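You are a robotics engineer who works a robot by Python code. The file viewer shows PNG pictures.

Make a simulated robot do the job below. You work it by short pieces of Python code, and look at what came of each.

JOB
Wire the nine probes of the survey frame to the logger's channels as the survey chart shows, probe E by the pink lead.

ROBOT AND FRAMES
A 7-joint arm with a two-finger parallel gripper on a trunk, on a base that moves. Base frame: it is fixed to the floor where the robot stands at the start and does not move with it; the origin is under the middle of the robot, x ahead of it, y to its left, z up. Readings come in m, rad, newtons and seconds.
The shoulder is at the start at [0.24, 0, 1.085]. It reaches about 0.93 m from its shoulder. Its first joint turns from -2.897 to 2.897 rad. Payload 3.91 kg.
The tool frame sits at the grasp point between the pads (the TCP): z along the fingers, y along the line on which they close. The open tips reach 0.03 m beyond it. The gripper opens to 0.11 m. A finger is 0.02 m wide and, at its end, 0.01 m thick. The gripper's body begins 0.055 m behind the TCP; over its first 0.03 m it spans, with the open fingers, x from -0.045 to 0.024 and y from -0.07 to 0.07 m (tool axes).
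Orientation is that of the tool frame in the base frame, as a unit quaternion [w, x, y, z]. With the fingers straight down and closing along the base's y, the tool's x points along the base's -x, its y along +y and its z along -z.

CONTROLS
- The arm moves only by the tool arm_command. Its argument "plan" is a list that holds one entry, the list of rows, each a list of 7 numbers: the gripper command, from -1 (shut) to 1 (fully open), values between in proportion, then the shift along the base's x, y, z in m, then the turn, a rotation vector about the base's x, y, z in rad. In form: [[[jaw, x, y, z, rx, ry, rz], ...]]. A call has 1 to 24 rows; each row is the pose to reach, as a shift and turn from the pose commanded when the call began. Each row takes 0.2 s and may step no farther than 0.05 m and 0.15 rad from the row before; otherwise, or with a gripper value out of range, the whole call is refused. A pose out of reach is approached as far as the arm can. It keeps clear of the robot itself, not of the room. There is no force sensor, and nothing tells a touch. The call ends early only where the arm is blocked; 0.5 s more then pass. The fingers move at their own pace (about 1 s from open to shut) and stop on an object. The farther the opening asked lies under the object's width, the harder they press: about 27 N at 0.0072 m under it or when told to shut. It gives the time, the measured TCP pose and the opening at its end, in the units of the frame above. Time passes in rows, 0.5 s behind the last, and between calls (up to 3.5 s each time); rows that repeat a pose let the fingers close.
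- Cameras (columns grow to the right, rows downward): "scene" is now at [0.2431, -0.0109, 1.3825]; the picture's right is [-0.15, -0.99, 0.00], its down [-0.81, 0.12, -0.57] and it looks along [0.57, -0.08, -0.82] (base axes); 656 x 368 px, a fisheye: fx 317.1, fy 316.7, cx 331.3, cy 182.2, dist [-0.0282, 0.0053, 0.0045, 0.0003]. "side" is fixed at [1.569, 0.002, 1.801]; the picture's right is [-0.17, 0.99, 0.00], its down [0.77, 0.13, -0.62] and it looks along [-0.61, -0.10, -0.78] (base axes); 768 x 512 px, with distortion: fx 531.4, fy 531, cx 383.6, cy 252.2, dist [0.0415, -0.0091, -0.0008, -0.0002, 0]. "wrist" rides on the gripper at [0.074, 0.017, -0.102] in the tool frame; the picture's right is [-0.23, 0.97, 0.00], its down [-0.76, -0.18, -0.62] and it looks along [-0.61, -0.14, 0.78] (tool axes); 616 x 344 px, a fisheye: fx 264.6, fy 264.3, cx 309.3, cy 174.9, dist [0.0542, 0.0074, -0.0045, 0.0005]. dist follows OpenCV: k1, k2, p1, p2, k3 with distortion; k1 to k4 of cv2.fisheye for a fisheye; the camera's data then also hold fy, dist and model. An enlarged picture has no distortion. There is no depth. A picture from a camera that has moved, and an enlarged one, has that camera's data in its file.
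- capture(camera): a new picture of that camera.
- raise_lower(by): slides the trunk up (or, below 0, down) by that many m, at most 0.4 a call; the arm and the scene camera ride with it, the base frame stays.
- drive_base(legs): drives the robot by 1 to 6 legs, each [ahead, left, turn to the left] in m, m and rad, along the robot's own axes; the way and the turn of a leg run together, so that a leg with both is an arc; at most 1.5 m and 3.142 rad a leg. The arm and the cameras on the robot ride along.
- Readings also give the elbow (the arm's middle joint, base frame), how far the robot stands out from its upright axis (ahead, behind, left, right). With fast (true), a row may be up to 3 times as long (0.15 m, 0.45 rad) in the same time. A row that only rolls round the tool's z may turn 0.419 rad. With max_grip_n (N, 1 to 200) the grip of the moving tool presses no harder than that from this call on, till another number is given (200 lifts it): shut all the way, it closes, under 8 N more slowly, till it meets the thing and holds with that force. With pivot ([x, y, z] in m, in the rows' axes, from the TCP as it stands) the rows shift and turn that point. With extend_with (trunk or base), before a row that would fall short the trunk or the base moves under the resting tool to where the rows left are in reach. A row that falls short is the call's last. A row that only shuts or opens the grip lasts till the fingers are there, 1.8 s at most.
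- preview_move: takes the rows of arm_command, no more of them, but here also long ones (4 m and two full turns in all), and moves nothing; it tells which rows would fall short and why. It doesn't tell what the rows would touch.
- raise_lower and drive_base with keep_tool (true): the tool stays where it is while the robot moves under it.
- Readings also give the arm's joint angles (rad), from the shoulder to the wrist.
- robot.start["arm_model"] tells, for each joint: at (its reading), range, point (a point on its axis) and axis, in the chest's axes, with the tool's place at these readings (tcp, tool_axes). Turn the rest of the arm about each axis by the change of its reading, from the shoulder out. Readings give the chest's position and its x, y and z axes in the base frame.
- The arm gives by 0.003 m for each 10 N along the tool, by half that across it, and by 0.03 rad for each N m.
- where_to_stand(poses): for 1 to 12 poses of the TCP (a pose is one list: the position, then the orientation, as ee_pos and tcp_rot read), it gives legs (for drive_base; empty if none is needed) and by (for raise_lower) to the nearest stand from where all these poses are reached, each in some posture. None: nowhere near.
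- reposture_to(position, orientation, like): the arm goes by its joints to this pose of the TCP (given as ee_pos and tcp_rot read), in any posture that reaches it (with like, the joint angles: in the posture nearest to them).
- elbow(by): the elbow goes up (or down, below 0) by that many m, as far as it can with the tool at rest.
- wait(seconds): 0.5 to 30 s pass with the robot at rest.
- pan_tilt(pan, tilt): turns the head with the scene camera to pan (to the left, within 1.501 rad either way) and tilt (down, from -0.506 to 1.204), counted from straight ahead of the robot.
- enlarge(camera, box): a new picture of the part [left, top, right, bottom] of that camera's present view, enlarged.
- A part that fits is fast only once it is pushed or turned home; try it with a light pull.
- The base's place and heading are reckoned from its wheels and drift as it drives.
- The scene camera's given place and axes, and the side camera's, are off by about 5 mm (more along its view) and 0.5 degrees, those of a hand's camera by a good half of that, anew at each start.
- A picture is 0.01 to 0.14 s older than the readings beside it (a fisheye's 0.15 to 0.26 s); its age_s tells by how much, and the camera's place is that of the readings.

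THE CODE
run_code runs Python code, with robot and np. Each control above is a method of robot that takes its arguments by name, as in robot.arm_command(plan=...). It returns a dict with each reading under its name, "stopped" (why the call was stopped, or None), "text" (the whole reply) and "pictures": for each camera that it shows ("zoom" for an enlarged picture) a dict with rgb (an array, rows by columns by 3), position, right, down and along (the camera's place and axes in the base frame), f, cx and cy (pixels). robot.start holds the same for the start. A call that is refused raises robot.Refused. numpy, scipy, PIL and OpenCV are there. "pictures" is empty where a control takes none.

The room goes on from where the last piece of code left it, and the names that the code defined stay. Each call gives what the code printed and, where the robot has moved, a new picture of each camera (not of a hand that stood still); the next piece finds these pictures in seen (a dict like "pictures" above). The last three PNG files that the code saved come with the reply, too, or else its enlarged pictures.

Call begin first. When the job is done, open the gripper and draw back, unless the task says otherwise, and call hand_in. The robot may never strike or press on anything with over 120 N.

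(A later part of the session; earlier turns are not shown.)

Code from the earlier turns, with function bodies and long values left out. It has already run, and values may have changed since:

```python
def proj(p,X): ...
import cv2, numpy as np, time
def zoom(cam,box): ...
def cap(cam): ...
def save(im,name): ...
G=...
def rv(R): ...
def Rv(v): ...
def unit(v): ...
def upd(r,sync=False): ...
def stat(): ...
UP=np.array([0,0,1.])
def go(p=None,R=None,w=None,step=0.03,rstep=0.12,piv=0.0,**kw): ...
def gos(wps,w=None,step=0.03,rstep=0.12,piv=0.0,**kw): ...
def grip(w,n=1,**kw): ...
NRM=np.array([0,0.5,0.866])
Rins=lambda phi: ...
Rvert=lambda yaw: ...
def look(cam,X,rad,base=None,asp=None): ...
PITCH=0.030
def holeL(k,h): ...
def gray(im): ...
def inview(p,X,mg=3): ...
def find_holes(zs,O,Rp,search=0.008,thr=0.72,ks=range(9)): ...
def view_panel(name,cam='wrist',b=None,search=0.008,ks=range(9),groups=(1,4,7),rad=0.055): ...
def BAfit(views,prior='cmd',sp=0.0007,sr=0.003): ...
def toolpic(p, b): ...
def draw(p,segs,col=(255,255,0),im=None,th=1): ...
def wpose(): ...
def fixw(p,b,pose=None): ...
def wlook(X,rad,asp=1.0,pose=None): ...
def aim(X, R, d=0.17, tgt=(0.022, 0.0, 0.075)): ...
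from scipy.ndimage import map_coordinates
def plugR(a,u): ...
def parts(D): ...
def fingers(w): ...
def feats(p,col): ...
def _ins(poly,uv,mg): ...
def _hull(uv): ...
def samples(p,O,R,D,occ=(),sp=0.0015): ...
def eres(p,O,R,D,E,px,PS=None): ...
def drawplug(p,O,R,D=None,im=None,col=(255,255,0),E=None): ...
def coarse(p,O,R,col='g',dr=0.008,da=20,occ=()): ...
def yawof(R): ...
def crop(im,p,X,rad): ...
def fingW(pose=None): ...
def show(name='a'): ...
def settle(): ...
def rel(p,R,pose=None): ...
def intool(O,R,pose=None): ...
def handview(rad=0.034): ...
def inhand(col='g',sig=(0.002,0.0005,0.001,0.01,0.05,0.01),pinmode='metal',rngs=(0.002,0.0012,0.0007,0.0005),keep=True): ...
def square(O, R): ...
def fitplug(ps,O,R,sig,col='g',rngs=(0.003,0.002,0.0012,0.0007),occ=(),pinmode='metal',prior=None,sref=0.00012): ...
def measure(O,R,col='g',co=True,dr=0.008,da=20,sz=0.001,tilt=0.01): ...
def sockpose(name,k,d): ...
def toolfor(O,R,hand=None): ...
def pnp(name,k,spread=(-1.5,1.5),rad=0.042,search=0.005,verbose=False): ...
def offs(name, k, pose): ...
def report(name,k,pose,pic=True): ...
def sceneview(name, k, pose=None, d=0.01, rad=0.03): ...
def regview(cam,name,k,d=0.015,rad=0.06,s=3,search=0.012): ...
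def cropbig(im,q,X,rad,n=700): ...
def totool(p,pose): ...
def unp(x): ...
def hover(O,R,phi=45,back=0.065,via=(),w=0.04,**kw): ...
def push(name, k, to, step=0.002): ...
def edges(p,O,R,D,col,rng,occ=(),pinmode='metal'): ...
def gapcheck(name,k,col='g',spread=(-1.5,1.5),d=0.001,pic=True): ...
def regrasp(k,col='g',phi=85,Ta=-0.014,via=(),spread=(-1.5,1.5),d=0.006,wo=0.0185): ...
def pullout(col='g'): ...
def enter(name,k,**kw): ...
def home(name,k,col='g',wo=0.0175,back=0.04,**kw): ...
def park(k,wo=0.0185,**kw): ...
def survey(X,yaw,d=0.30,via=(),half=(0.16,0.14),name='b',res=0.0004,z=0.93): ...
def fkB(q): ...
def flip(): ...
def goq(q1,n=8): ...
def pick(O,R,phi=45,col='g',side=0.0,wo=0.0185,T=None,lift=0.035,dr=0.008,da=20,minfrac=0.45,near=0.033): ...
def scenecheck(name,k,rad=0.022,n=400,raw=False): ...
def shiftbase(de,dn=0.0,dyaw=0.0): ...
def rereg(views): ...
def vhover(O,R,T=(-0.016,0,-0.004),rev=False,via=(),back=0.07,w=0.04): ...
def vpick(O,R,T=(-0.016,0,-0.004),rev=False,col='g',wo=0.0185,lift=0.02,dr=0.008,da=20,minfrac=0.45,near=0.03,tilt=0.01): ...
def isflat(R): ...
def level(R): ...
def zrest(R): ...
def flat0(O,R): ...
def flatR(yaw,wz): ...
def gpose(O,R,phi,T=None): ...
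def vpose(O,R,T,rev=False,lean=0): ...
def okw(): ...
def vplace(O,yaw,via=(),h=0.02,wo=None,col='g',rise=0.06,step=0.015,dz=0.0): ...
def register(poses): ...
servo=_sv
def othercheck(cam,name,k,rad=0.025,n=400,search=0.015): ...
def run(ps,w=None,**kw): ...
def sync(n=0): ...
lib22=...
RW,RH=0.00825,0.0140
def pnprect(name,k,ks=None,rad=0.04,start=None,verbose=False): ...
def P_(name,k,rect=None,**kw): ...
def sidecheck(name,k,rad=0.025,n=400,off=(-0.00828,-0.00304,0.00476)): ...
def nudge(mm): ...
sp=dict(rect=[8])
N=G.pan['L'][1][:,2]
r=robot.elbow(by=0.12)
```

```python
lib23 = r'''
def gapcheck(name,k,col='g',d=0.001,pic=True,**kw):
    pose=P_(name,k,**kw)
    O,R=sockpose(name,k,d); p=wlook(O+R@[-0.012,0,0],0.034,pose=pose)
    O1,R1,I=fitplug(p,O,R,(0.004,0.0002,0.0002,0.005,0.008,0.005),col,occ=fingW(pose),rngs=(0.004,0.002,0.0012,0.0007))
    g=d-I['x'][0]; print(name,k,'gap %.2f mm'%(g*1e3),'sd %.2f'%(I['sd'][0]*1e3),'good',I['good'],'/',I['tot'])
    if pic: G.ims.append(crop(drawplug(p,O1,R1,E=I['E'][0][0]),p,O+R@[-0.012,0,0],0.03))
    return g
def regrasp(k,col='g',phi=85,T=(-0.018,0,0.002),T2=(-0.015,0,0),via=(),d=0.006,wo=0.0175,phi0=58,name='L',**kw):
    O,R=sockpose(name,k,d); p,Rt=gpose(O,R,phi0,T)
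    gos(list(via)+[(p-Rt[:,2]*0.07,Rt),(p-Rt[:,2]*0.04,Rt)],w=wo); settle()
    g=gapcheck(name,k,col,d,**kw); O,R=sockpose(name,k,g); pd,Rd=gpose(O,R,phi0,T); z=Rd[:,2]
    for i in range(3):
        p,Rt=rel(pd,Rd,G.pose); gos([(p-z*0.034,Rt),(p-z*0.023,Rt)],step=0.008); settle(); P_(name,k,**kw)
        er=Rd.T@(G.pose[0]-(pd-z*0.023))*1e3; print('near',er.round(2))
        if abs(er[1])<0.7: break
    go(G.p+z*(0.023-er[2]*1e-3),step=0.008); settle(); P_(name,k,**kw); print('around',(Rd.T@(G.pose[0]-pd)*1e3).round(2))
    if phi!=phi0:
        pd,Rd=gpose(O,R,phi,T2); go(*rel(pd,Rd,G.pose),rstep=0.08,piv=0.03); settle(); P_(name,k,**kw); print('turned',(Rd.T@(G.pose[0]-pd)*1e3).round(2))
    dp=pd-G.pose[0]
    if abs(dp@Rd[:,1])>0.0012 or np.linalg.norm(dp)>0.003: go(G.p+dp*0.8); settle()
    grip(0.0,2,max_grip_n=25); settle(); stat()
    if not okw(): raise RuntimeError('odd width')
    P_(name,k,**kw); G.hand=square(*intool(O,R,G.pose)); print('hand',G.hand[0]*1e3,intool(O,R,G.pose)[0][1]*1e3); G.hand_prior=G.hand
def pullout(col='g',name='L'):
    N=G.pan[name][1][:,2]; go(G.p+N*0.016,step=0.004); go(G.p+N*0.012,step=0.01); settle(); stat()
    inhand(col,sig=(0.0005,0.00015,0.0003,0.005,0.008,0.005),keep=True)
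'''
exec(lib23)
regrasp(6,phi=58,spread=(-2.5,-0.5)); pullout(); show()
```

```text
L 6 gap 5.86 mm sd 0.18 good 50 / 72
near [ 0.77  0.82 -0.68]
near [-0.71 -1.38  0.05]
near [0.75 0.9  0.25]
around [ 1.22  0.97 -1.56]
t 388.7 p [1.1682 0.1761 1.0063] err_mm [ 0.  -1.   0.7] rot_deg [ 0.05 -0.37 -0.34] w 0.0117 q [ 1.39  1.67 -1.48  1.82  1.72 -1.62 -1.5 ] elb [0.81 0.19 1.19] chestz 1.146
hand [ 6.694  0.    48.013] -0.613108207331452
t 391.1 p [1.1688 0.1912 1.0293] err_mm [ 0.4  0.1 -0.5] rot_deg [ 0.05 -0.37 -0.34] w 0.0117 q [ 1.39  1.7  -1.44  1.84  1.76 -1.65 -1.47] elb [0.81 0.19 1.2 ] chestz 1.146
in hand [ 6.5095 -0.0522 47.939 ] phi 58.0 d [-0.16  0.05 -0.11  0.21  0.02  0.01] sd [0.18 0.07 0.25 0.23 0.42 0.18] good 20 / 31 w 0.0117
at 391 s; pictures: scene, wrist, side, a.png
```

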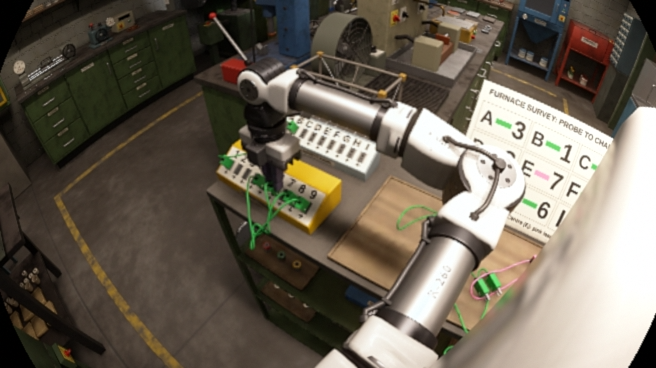

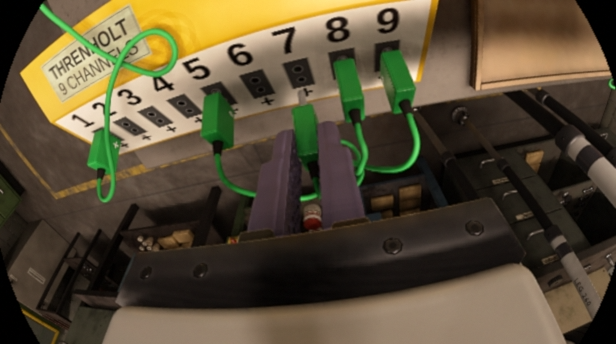

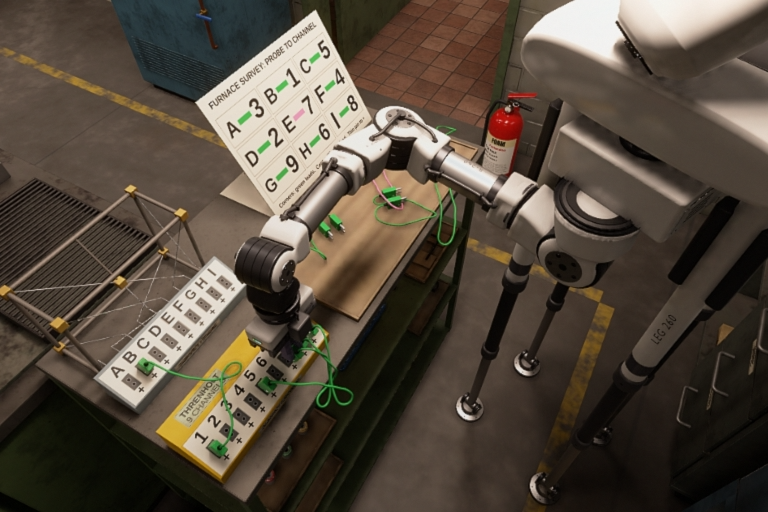

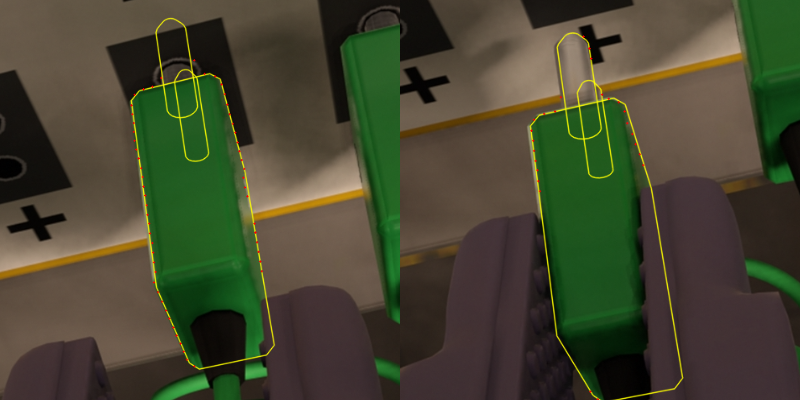

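```python
lib24 = r'''
def at(name,k,d,down=0.0):
    O,R=sockpose(name,k,d); return toolfor(O-G.pan[name][1][:,1]*down,R)
def servo(name,k,tipd,pose=None,tol=0.6,n=4,pic=True,up=0.004,**kw):
    N=G.pan[name][1][:,2]
    for i in range(n):
        if pose is None: pose=P_(name,k,**kw)
        O,R=sockpose(name,k,G.dim[3]+tipd); p,Rt=rel(*toolfor(O,R),pose)
        if np.linalg.norm(rv(Rt@G.R.T))<0.015:
            tip=G.hand[0]+G.hand[1]@[G.dim[3],0,0]; d=(O+R@[G.dim[3],0,0])-(pose[0]+pose[1]@tip); dn=N*(d@N)
            p=G.p+dn+(d-dn)*(0.8 if i==0 else 0.55); Rt=G.R
        gos([(p+N*max(up,(G.p-p)@N),Rt),(p,Rt)],step=0.008); settle()
        pose=P_(name,k,**kw); o,a=report(name,k,pose,False)
        if np.hypot(o[0],o[1])<tol and abs(o[2]-tipd*1e3)<1.7: break
    if pic: report(name,k,pose)
    G.pose=pose; return pose
'''
exec(lib24); lib23=lib23.replace("p,Rt=rel(pd,Rd,G.pose); gos([(p-z*0.034","p,Rt=rel(pd,Rd,G.pose)\n        if i: p=G.p+z*0.023+0.5*(p-z*0.023-G.p)\n        gos([(p-z*0.034"); exec(lib23)
k=1; sp=dict(spread=(0.5,3))
gos([at('L',6,0.08,0.012),at('L',2.6,0.08,0.025),at('L',2.3,0.032,0.025),at('L',1,0.027,0.018),at('L',1,0.027,0)],step=0.015); settle(); stat()
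P_('L',k,**sp); report('L',k,G.pose); scenecheck('L',k,rad=0.035); show()
save(np.hstack([look('scene',[1.24,0.2,0.96],0.15,asp=1)['rgb'][100:612,:],zoom('side',[190,310,370,490])['rgb'][:,100:668]]),'c')
```

```text
t 395.9 p [1.321  0.1861 1.0259] err_mm [0.7 0.9 0.7] rot_deg [-0.36 -0.15 -0.25] w 0.0117 q [ 0.95  1.71 -1.52  1.35  1.73 -1.65 -1.53] elb [0.96 0.21 1.2 ] chestz 1.146
tip [-2.12 -0.45 12.35] ang [ 0.2 -0.1 -0.3] holes 5 rms 0.04 sd [0.2  0.14 0.44]
scene reg [(1, 0), (1, 1)] [-0.6661  0.9309 -1.2736] [0.0051 0.0239 0.0052]
at 396 s; pictures: scene, wrist, side, a.png, c.png
```

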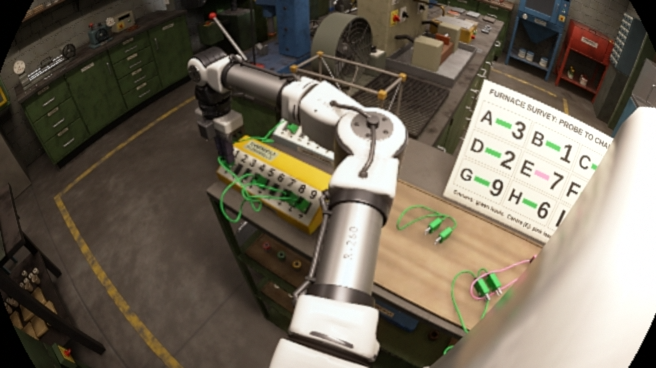

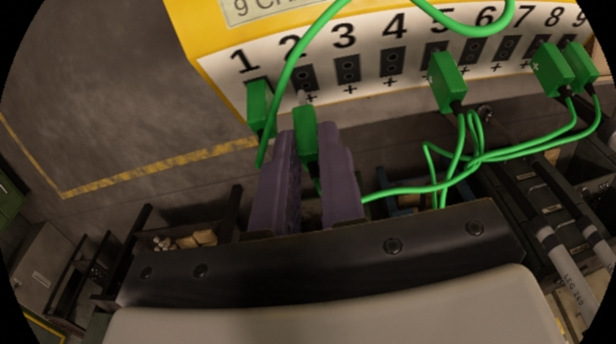

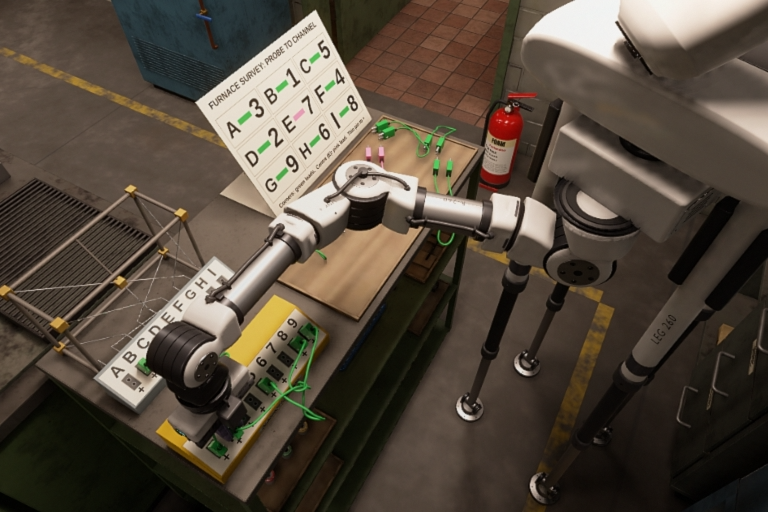

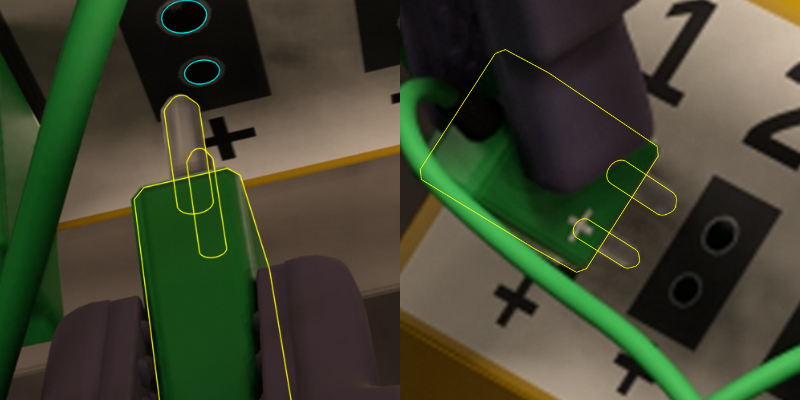

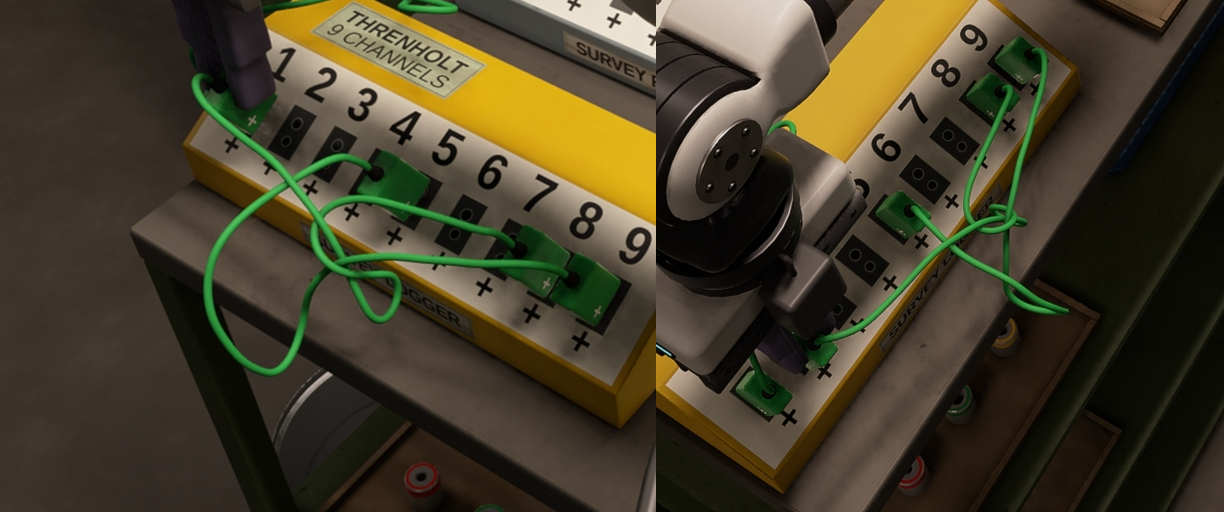

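```python
servo('L',k,0.003,G.pose,**sp); home('L',k,wo=0.0165,**sp); show()
go(G.p+UP*0.04)
save(np.hstack([look('scene',[1.24,0.2,0.96],0.15,asp=1)['rgb'][100:612,:],zoom('side',[190,310,370,490])['rgb'][:,100:668]]),'c')
```

```text
tip [ 0.91 -0.39  3.86] ang [ 0.2 -0.1 -0.3] holes 4 rms 0.01 sd [0.3  0.16 0.64]
tip [ 0.53 -0.11  2.01] ang [ 0.2 -0.1 -0.3] holes 4 rms 0.02 sd [0.31 0.15 0.64]
tip [ 0.53 -0.11  2.01] ang [ 0.2 -0.1 -0.3] holes 4 rms 0.02 sd [0.31 0.15 0.64]
cmd 5.5 tip [ 0.27 -0.35 -4.54] ang [ 0.1  0.1 -0.2] holes 5 rms 0.03 sd [0.23 0.1  0.46]
cmd 19.5 tip [  0.25  -0.63 -14.34] ang [-0.1  0.  -0.2] holes 5 rms 0.03 sd [0.24 0.09 0.45]
cmd 21.5 tip [  0.19  -0.57 -15.67] ang [-0.1  0.  -0.2] holes 5 rms 0.02 sd [0.24 0.09 0.45]
t 403.6 p [1.3183 0.1707 1.0016] err_mm [-0.5  2.8  5.3] rot_deg [ 0.14 -0.23 -0.09] w 0.0117 q [ 0.96  1.68 -1.55  1.32  1.71 -1.62 -1.57] elb [0.96 0.21 1.18] chestz 1.147
pull tip [  0.12  -0.06 -15.37] ang [ 0.1 -0.2 -0.3] holes 4 rms 0.02 sd [0.33 0.13 0.59]
L 1 gap -0.64 mm sd 0.17 good 41 / 69
at 409 s; pictures: scene, wrist, side, a.png, c.png
```

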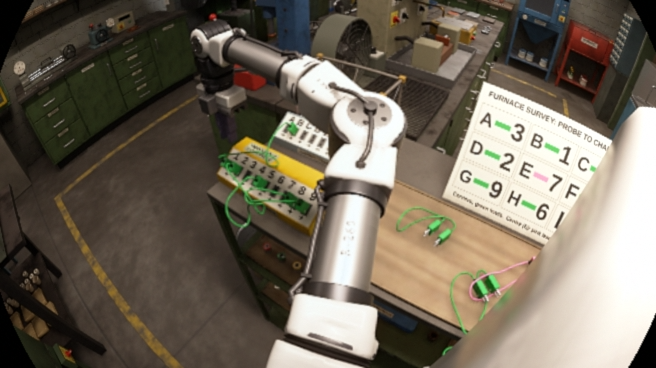

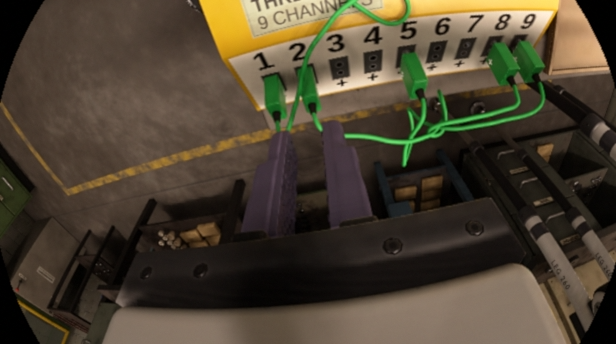

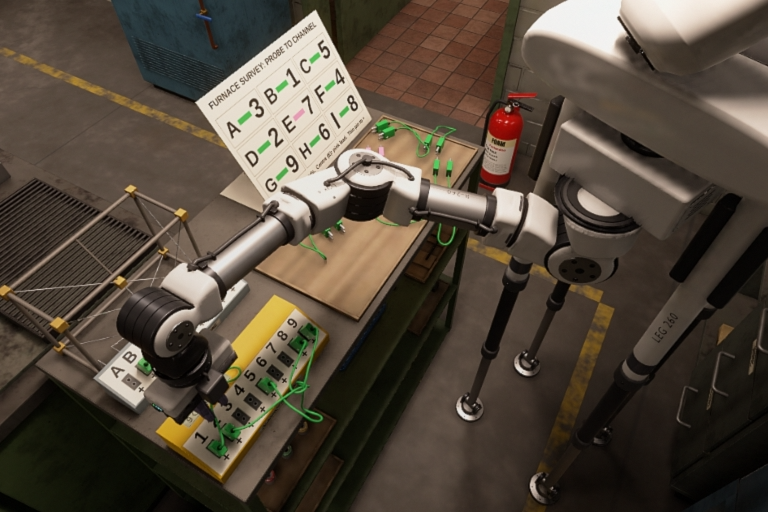

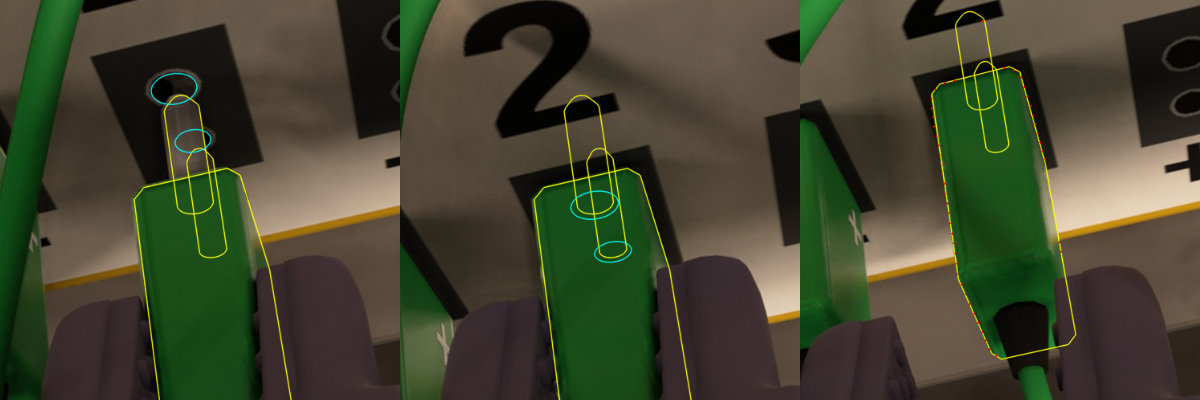

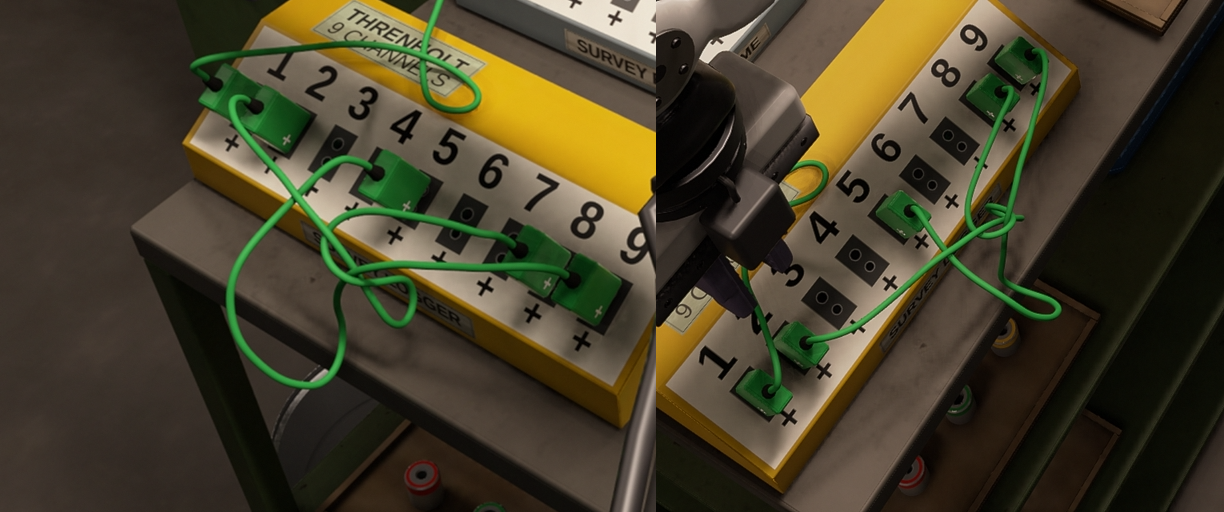

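```python
regrasp(4,phi=58,spread=(-1,1.5),wo=0.0185); pullout()
k=2; sp=dict(spread=(0.5,3))
gos([at('L',3.5,0.030,0.005),at('L',2,0.028,0.005),at('L',2,0.027,0)],step=0.015); settle(); stat()
servo('L',k,0.003,None,**sp); home('L',k,wo=0.0165,**sp); show()
go(G.p+UP*0.04)
```

```text
L 4 gap 6.01 mm sd 0.18 good 40 / 71
near [-0.52  0.54  0.6 ]
around [-0.18  2.31  0.72]
t 416.7 p [1.2289 0.1773 1.0063] err_mm [-0.6 -0.7  0.6] rot_deg [-0.23 -0.29 -0.08] w 0.0119 q [ 1.22  1.68 -1.52  1.65  1.72 -1.61 -1.5 ] elb [0.87 0.19 1.19] chestz 1.148
hand [ 8.4451  0.     46.7372] -0.039396758371059604
t 419.3 p [1.2307 0.1935 1.033 ] err_mm [1.  1.5 3.1] rot_deg [-0.23 -0.29 -0.08] w 0.0119 q [ 1.21  1.71 -1.47  1.68  1.75 -1.65 -1.46] elb [0.87 0.19 1.2 ] chestz 1.148
in hand [ 8.2793  0.1415 46.9344] phi 58.2 d [ 0.08 -0.13 -0.21  0.21  0.12 -0.04] sd [0.19 0.07 0.24 0.23 0.42 0.2 ] good 24 / 37 w 0.0119
t 421.6 p [1.2917 0.1875 1.0256] err_mm [ 1.2 -0.2  1.4] rot_deg [ 0.01 -0.25 -0.21] w 0.0119 q [ 1.04  1.72 -1.52  1.47  1.74 -1.64 -1.5 ] elb [0.93 0.2  1.2 ] chestz 1.148
tip [ 1.32 -0.69  2.26] ang [-0.   0.  -0.3] holes 6 rms 0.02 sd [0.22 0.12 0.43]
tip [ 1.04 -0.08  2.37] ang [ 0.   0.  -0.2] holes 6 rms 0.03 sd [0.22 0.12 0.43]
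tip [ 0.31 -0.09  3.41] ang [-0.   0.  -0.2] holes 6 rms 0.03 sd [0.22 0.12 0.43]
tip [ 0.31 -0.09  3.41] ang [-0.   0.  -0.2] holes 6 rms 0.03 sd [0.22 0.12 0.43]
cmd 5.5 tip [ 0.19  0.04 -3.83] ang [-0.  -0.  -0.3] holes 8 rms 0.03 sd [0.2  0.09 0.4 ]
cmd 19.5 tip [  0.17   0.13 -14.85] ang [-0.2 -0.1 -0.1] holes 8 rms 0.02 sd [0.21 0.09 0.39]
cmd 21.5 tip [  0.15   0.09 -15.32] ang [-0.  -0.  -0.2] holes 8 rms 0.02 sd [0.21 0.09 0.39]
t 430.5 p [1.29   0.1736 1.0014] err_mm [0.3 3.1 6.4] rot_deg [ 0.07 -0.16  0.05] w 0.0119 q [ 1.04  1.68 -1.55  1.44  1.71 -1.61 -1.54] elb [0.93 0.2  1.19] chestz 1.147
pull tip [  0.19   0.17 -15.26] ang [ 0.2 -0.2 -0.3] holes 8 rms 0.02 sd [0.21 0.09 0.39]
L 2 gap -0.53 mm sd 0.17 good 45 / 71
at 436 s; pictures: scene, wrist, side, a.png
```

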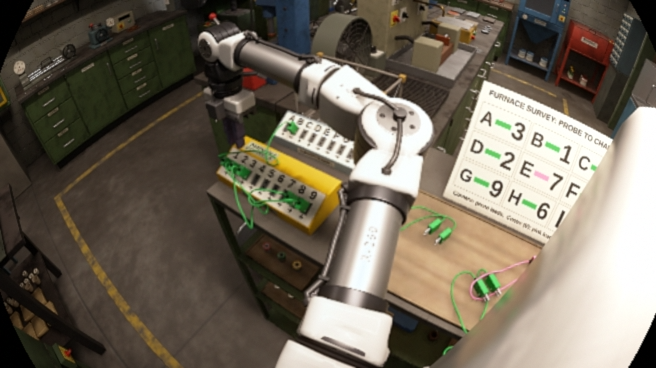

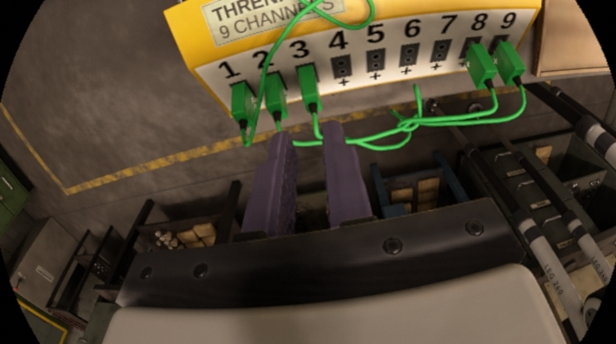

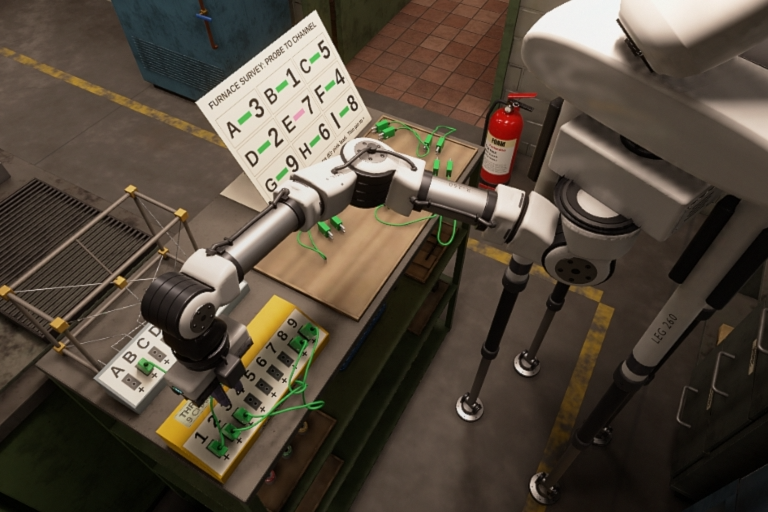

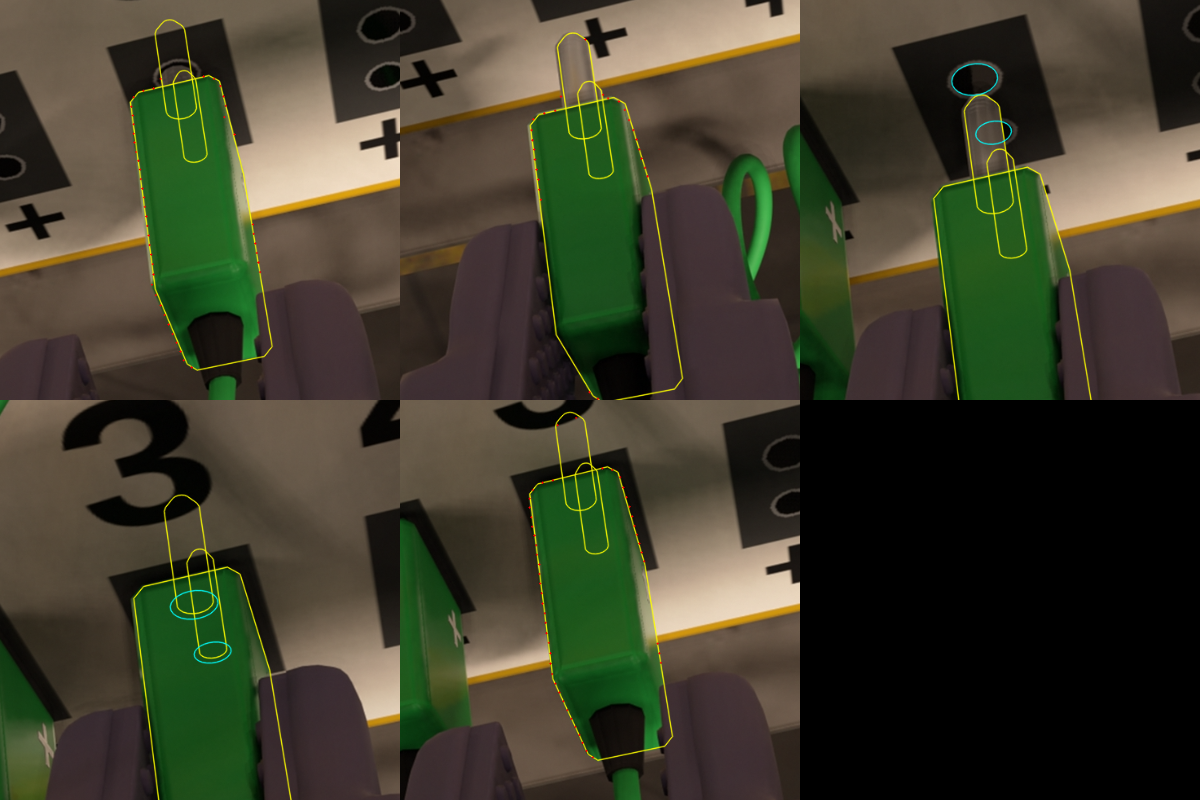

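```python
regrasp(8,phi=85,spread=(-3,-1.5),wo=0.0175); pullout(); G.ims=G.ims[-1:]
gos([([1.14,0.21,1.08],None),([1.22,0.19,1.11],None),([1.29,0.13,1.11],None)],step=0.012); settle(); stat(); show()
def two(X,rad,box,name='c'): save(np.hstack([look('scene',X,rad,asp=1)['rgb'][72:584,:],zoom('side',box)['rgb'][:,100:668]]),name)
two([1.24,0.17,1.0],0.17,[160,290,370,500])
```

```text
L 8 gap 5.41 mm sd 0.17 good 45 / 72
near [-0.52  0.29 -0.55]
around [0.63 0.59 1.28]
turned [ 0.96 -0.55 -1.12]
t 444.4 p [1.1096 0.1927 1.0005] err_mm [-0.5  0.4  1.5] rot_deg [-0.02 -0.14 -0.07] w 0.012 q [ 1.52  1.78 -1.57  2.24  1.33 -1.59 -1.22] elb [0.76 0.2  1.23] chestz 1.15
hand [ 0.2961  0.     45.9542] 0.3906352783821703
t 446.7 p [1.1078 0.2088 1.0229] err_mm [-2.6  2.4 -0.4] rot_deg [ 0.13 -0.12 -0.08] w 0.012 q [ 1.52  1.81 -1.51  2.26  1.39 -1.63 -1.2 ] elb [0.76 0.2  1.24] chestz 1.15
in hand [ 0.1219  0.0407 45.8669] phi 85.1 d [-0.1  -0.02 -0.14  0.01  0.08 -0.07] sd [0.31 0.09 0.18 0.27 0.43 0.25] good 12 / 28 w 0.012
t 452.0 p [1.2889 0.1305 1.1104] err_mm [-1.1  0.5  0.4] rot_deg [-0.22 -0.42 -0.01] w 0.012 q [ 1.04  1.89 -1.53  1.52  1.44 -1.67 -1.48] elb [0.93 0.21 1.26] chestz 1.149
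at 452 s; pictures: scene, wrist, side, a.png, c.png
```

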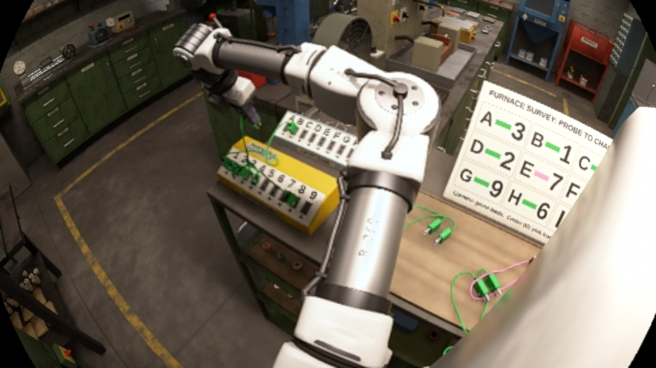

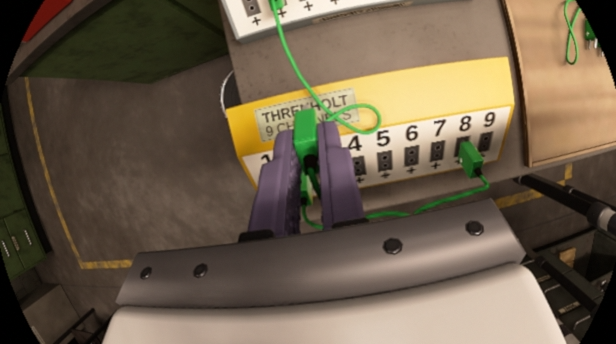

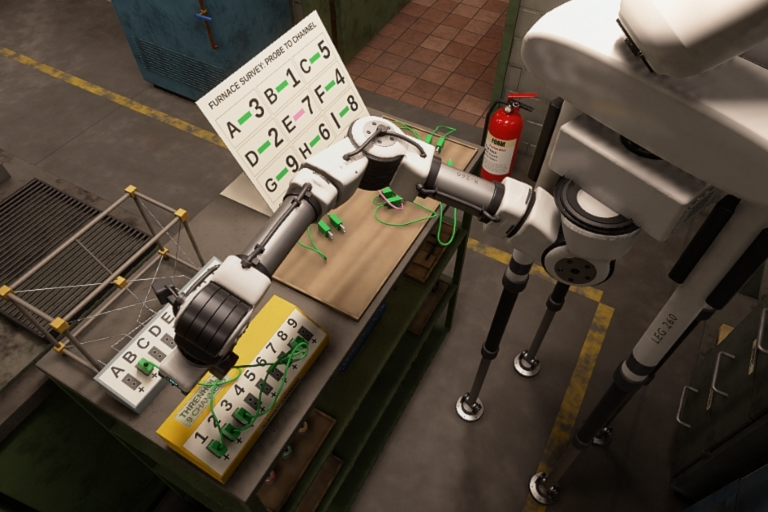

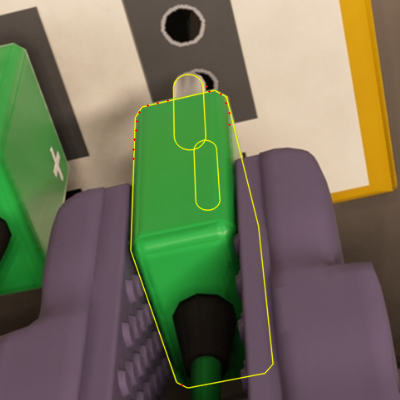

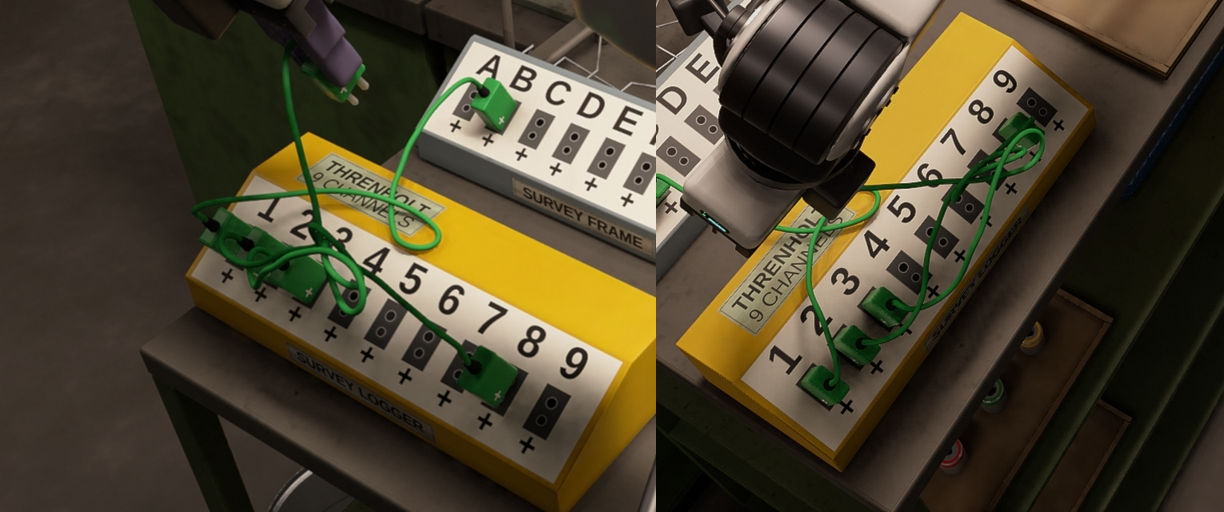

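```python
zs1=zoom('scene',[222,125,282,190]); zd1=zoom('side',[222,335,312,440])
save(zs1,'a'); save(zd1,'b'); save(zoom('wrist',[290,130,500,240]),'c')
```

```text
at 452 s; pictures: a.png, b.png, c.png
```

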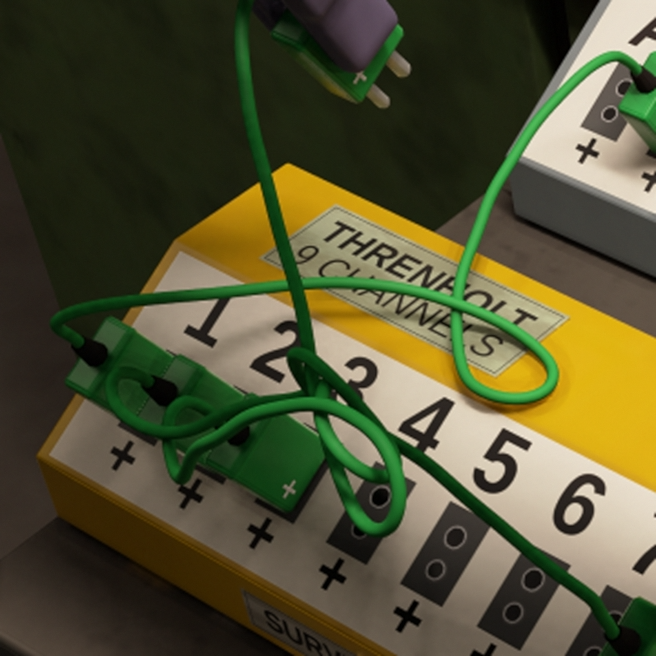

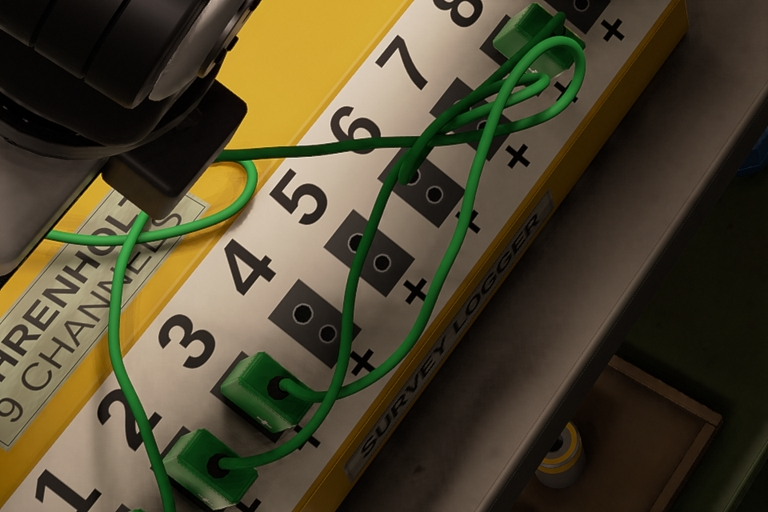

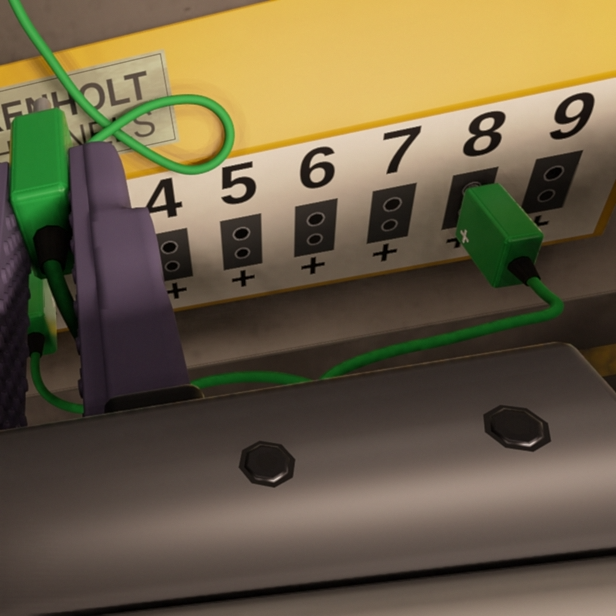

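```python
gos([([1.335,0.085,1.095],None),at('F',0,0.085)],step=0.01); settle(); stat()
two([1.26,0.13,1.0],0.17,[130,300,340,500])
```

```text
t 455.8 p [1.3331 0.0271 1.0707] err_mm [0.3 0.  2.1] rot_deg [-0.07 -0.04 -0.28] w 0.012 q [ 0.87  1.78 -1.63  1.04  1.35 -1.54 -1.78] elb [0.99 0.22 1.23] chestz 1.151
at 456 s; pictures: scene, wrist, side, c.png
```

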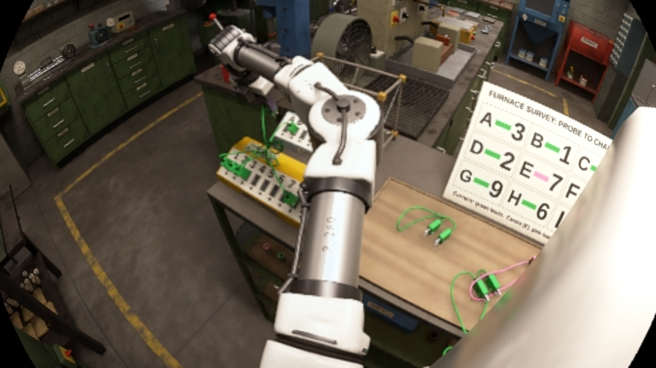

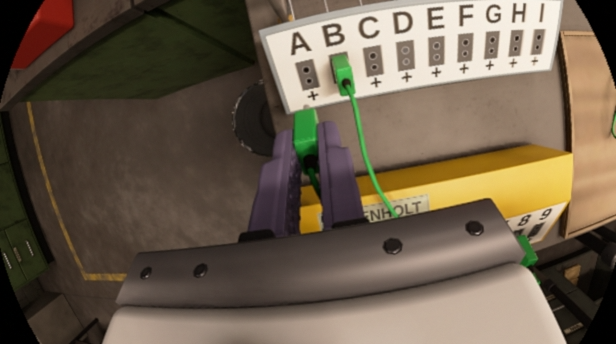

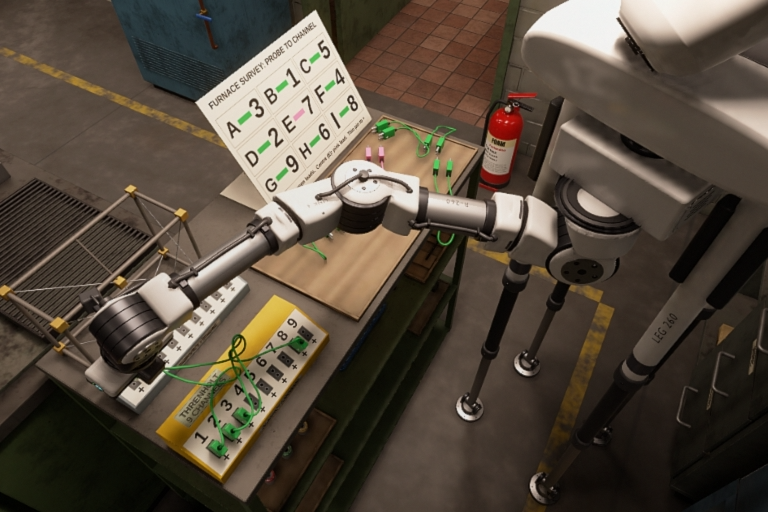

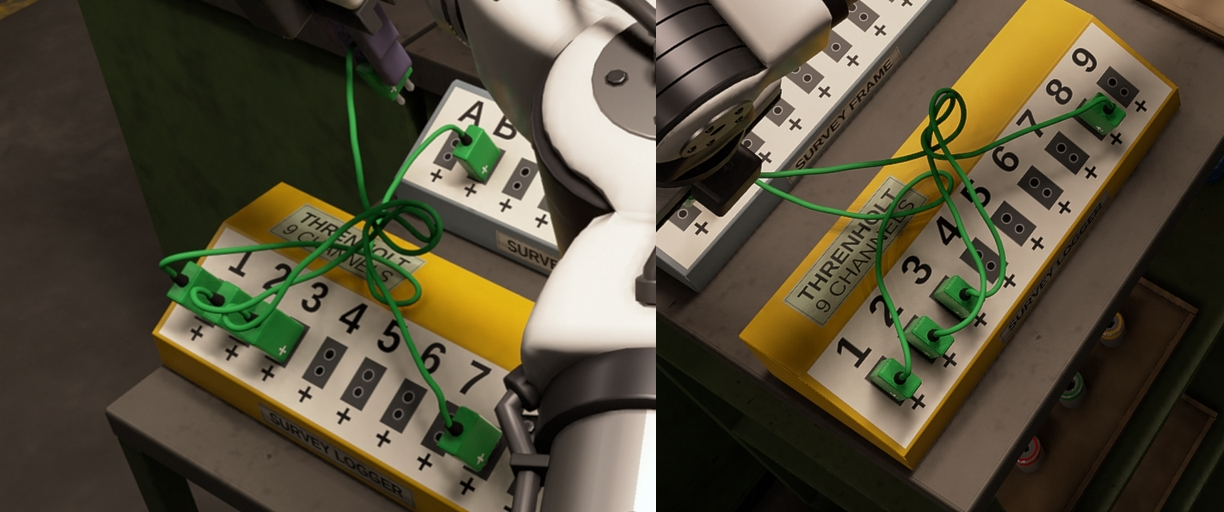

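```python
k=0; sp=dict(spread=(1.5,3.5))
gos([at('F',0,0.030)],step=0.01); settle(); stat()
servo('F',k,0.003,None,**sp); home('F',k,wo=0.0165,**sp); G.ims=G.ims[-3:]; show()
go(G.p+NRM*0.04+UP*0.03)
two([1.26,0.13,1.0],0.17,[130,300,340,500])
```

```text
t 457.9 p [ 1.3336 -0.0002  1.0216] err_mm [0.8 0.3 0.6] rot_deg [ 0.03 -0.09 -0.17] w 0.012 q [ 0.84  1.7  -1.65  0.95  1.3  -1.47 -1.82] elb [1.   0.22 1.19] chestz 1.151
tip [0.17 0.05 3.13] ang [-0.  -0.1 -0.5] holes 6 rms 0.04 sd [0.33 0.16 0.55]
tip [0.17 0.05 3.13] ang [-0.  -0.1 -0.5] holes 6 rms 0.04 sd [0.33 0.16 0.55]
cmd 5.5 tip [-0.09 -0.32 -4.61] ang [ 0.  -0.1 -0.4] holes 6 rms 0.02 sd [0.33 0.16 0.54]
cmd 19.5 tip [  0.03  -0.27 -14.89] ang [ 0.  -0.1 -0.3] holes 6 rms 0.02 sd [0.34 0.16 0.53]
cmd 21.5 tip [ -0.    -0.1  -15.41] ang [-0.  -0.2 -0.3] holes 6 rms 0.03 sd [0.34 0.16 0.53]
t 464.7 p [ 1.333  -0.0163  0.994 ] err_mm [1.7 2.6 5.2] rot_deg [ 0.07  0.16 -0.23] w 0.012 q [ 0.82  1.64 -1.65  0.88  1.26 -1.42 -1.86] elb [1.01 0.22 1.18] chestz 1.161
pull tip [  0.08  -0.28 -15.6 ] ang [-0.  -0.  -0.3] holes 6 rms 0.02 sd [0.34 0.16 0.52]
F 0 gap -0.67 mm sd 0.31 good 40 / 64
at 470 s; pictures: scene, wrist, side, a.png, c.png
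```

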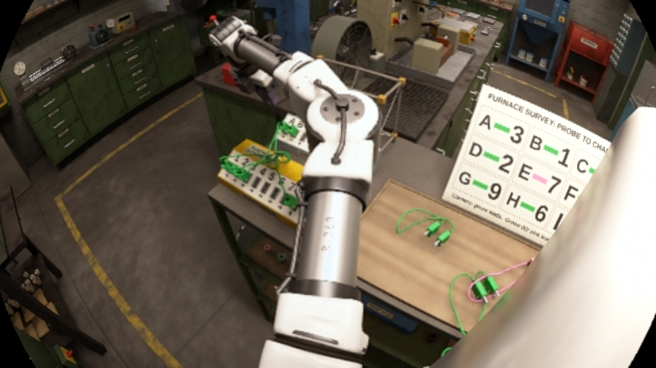

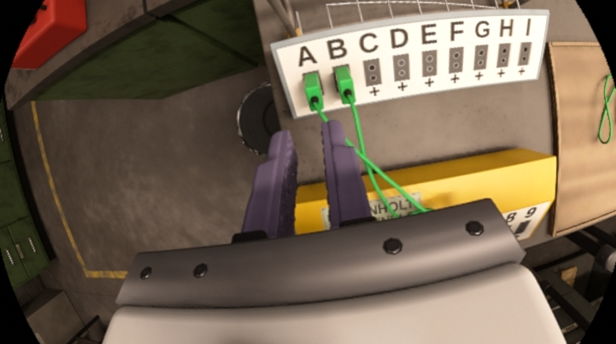

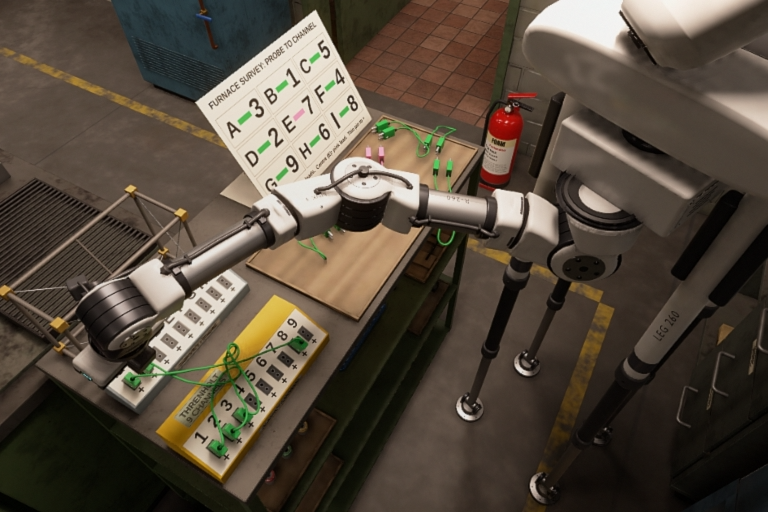

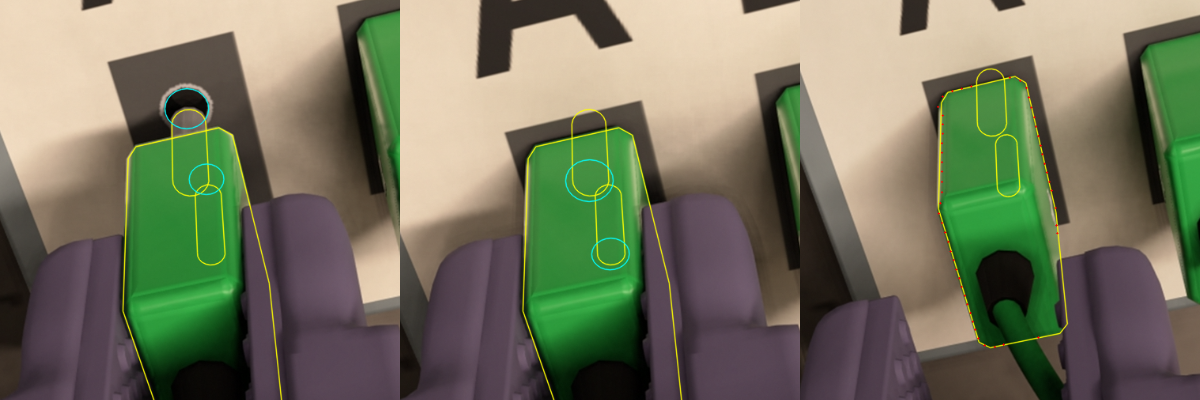

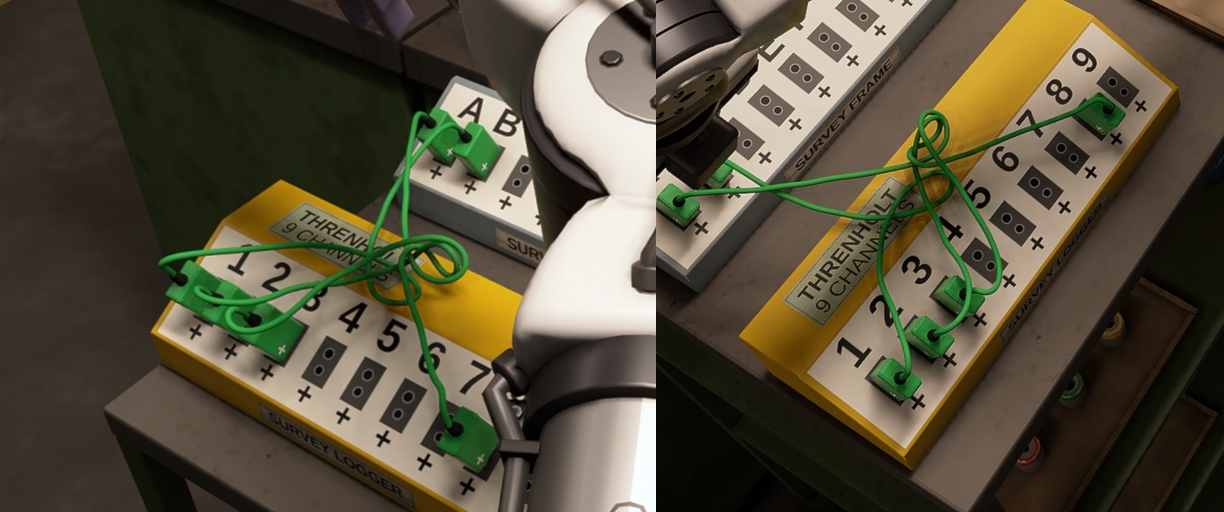

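```python
lib25 = r'''
def regrasp_front(k,col='g',phi=85,T=(-0.015,0,0),via=(),d=0.006,wo=0.021,name='L',**kw):
    U=G.pan[name][1][:,1]; N=G.pan[name][1][:,2]
    O,R=sockpose(name,k,d); p,Rt=gpose(O,R,phi,T)
    gos(list(via)+[(p+N*0.08-U*0.035,Rt),(p+N*0.035-U*0.035,Rt)],w=wo); settle()
    g=gapcheck(name,k,col,d,**kw); O,R=sockpose(name,k,g); pd,Rd=gpose(O,R,phi,T)
    p,Rt=rel(pd,Rd,G.pose); gos([(p-U*0.038,Rt),(p-U*0.026,Rt)],step=0.01); settle(); P_(name,k,**kw)
    er=Rd.T@(G.pose[0]-(pd-U*0.026))*1e3; print('near',er.round(2))
    go(G.p+(pd-G.pose[0])+Rd[:,1]*er[1]*0.4e-3,step=0.008); settle(); P_(name,k,**kw); print('around',(Rd.T@(G.pose[0]-pd)*1e3).round(2))
    dp=pd-G.pose[0]
    if abs(dp@Rd[:,1])>0.0012 or np.linalg.norm(dp)>0.003: go(G.p+dp*0.7); settle()
    grip(0.0,2,max_grip_n=25); settle(); stat()
    if not okw(): raise RuntimeError('odd width')
    P_(name,k,**kw); G.hand=square(*intool(O,R,G.pose)); print('hand',G.hand[0]*1e3,intool(O,R,G.pose)[0][1]*1e3); G.hand_prior=G.hand
'''
exec(lib25)
regrasp_front(7,via=[([1.25,0.12,1.13],None),([1.15,0.2,1.12],None)],spread=(-2,1)); pullout(); show()
```

```text
L 7 gap 5.74 mm sd 0.39 good 60 / 78
near [ 0.69 -0.75 -0.14]
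around [-0.61 -0.72 -1.03]
t 479.5 p [1.1399 0.194  0.999 ] err_mm [0.9 0.6 0.4] rot_deg [-0.22 -0.22  0.23] w 0.0118 q [ 1.43  1.74 -1.59  2.17  1.29 -1.62 -1.2 ] elb [0.79 0.19 1.22] chestz 1.162
hand [ 2.1165  0.     45.9035] 0.5188053624873669
t 482.1 p [1.1397 0.209  1.0257] err_mm [0.5 1.7 2.9] rot_deg [-0.22 -0.22  0.23] w 0.0118 q [ 1.43  1.78 -1.53  2.19  1.36 -1.65 -1.18] elb [0.8  0.19 1.23] chestz 1.159
in hand [ 2.1112  0.2235 46.6939] phi 85.1 d [ 0.79 -0.14 -0.02  0.06  0.21 -0.29] sd [0.27 0.08 0.18 0.27 0.34 0.22] good 19 / 33 w 0.0118
at 482 s; pictures: scene, wrist, side, a.png
```

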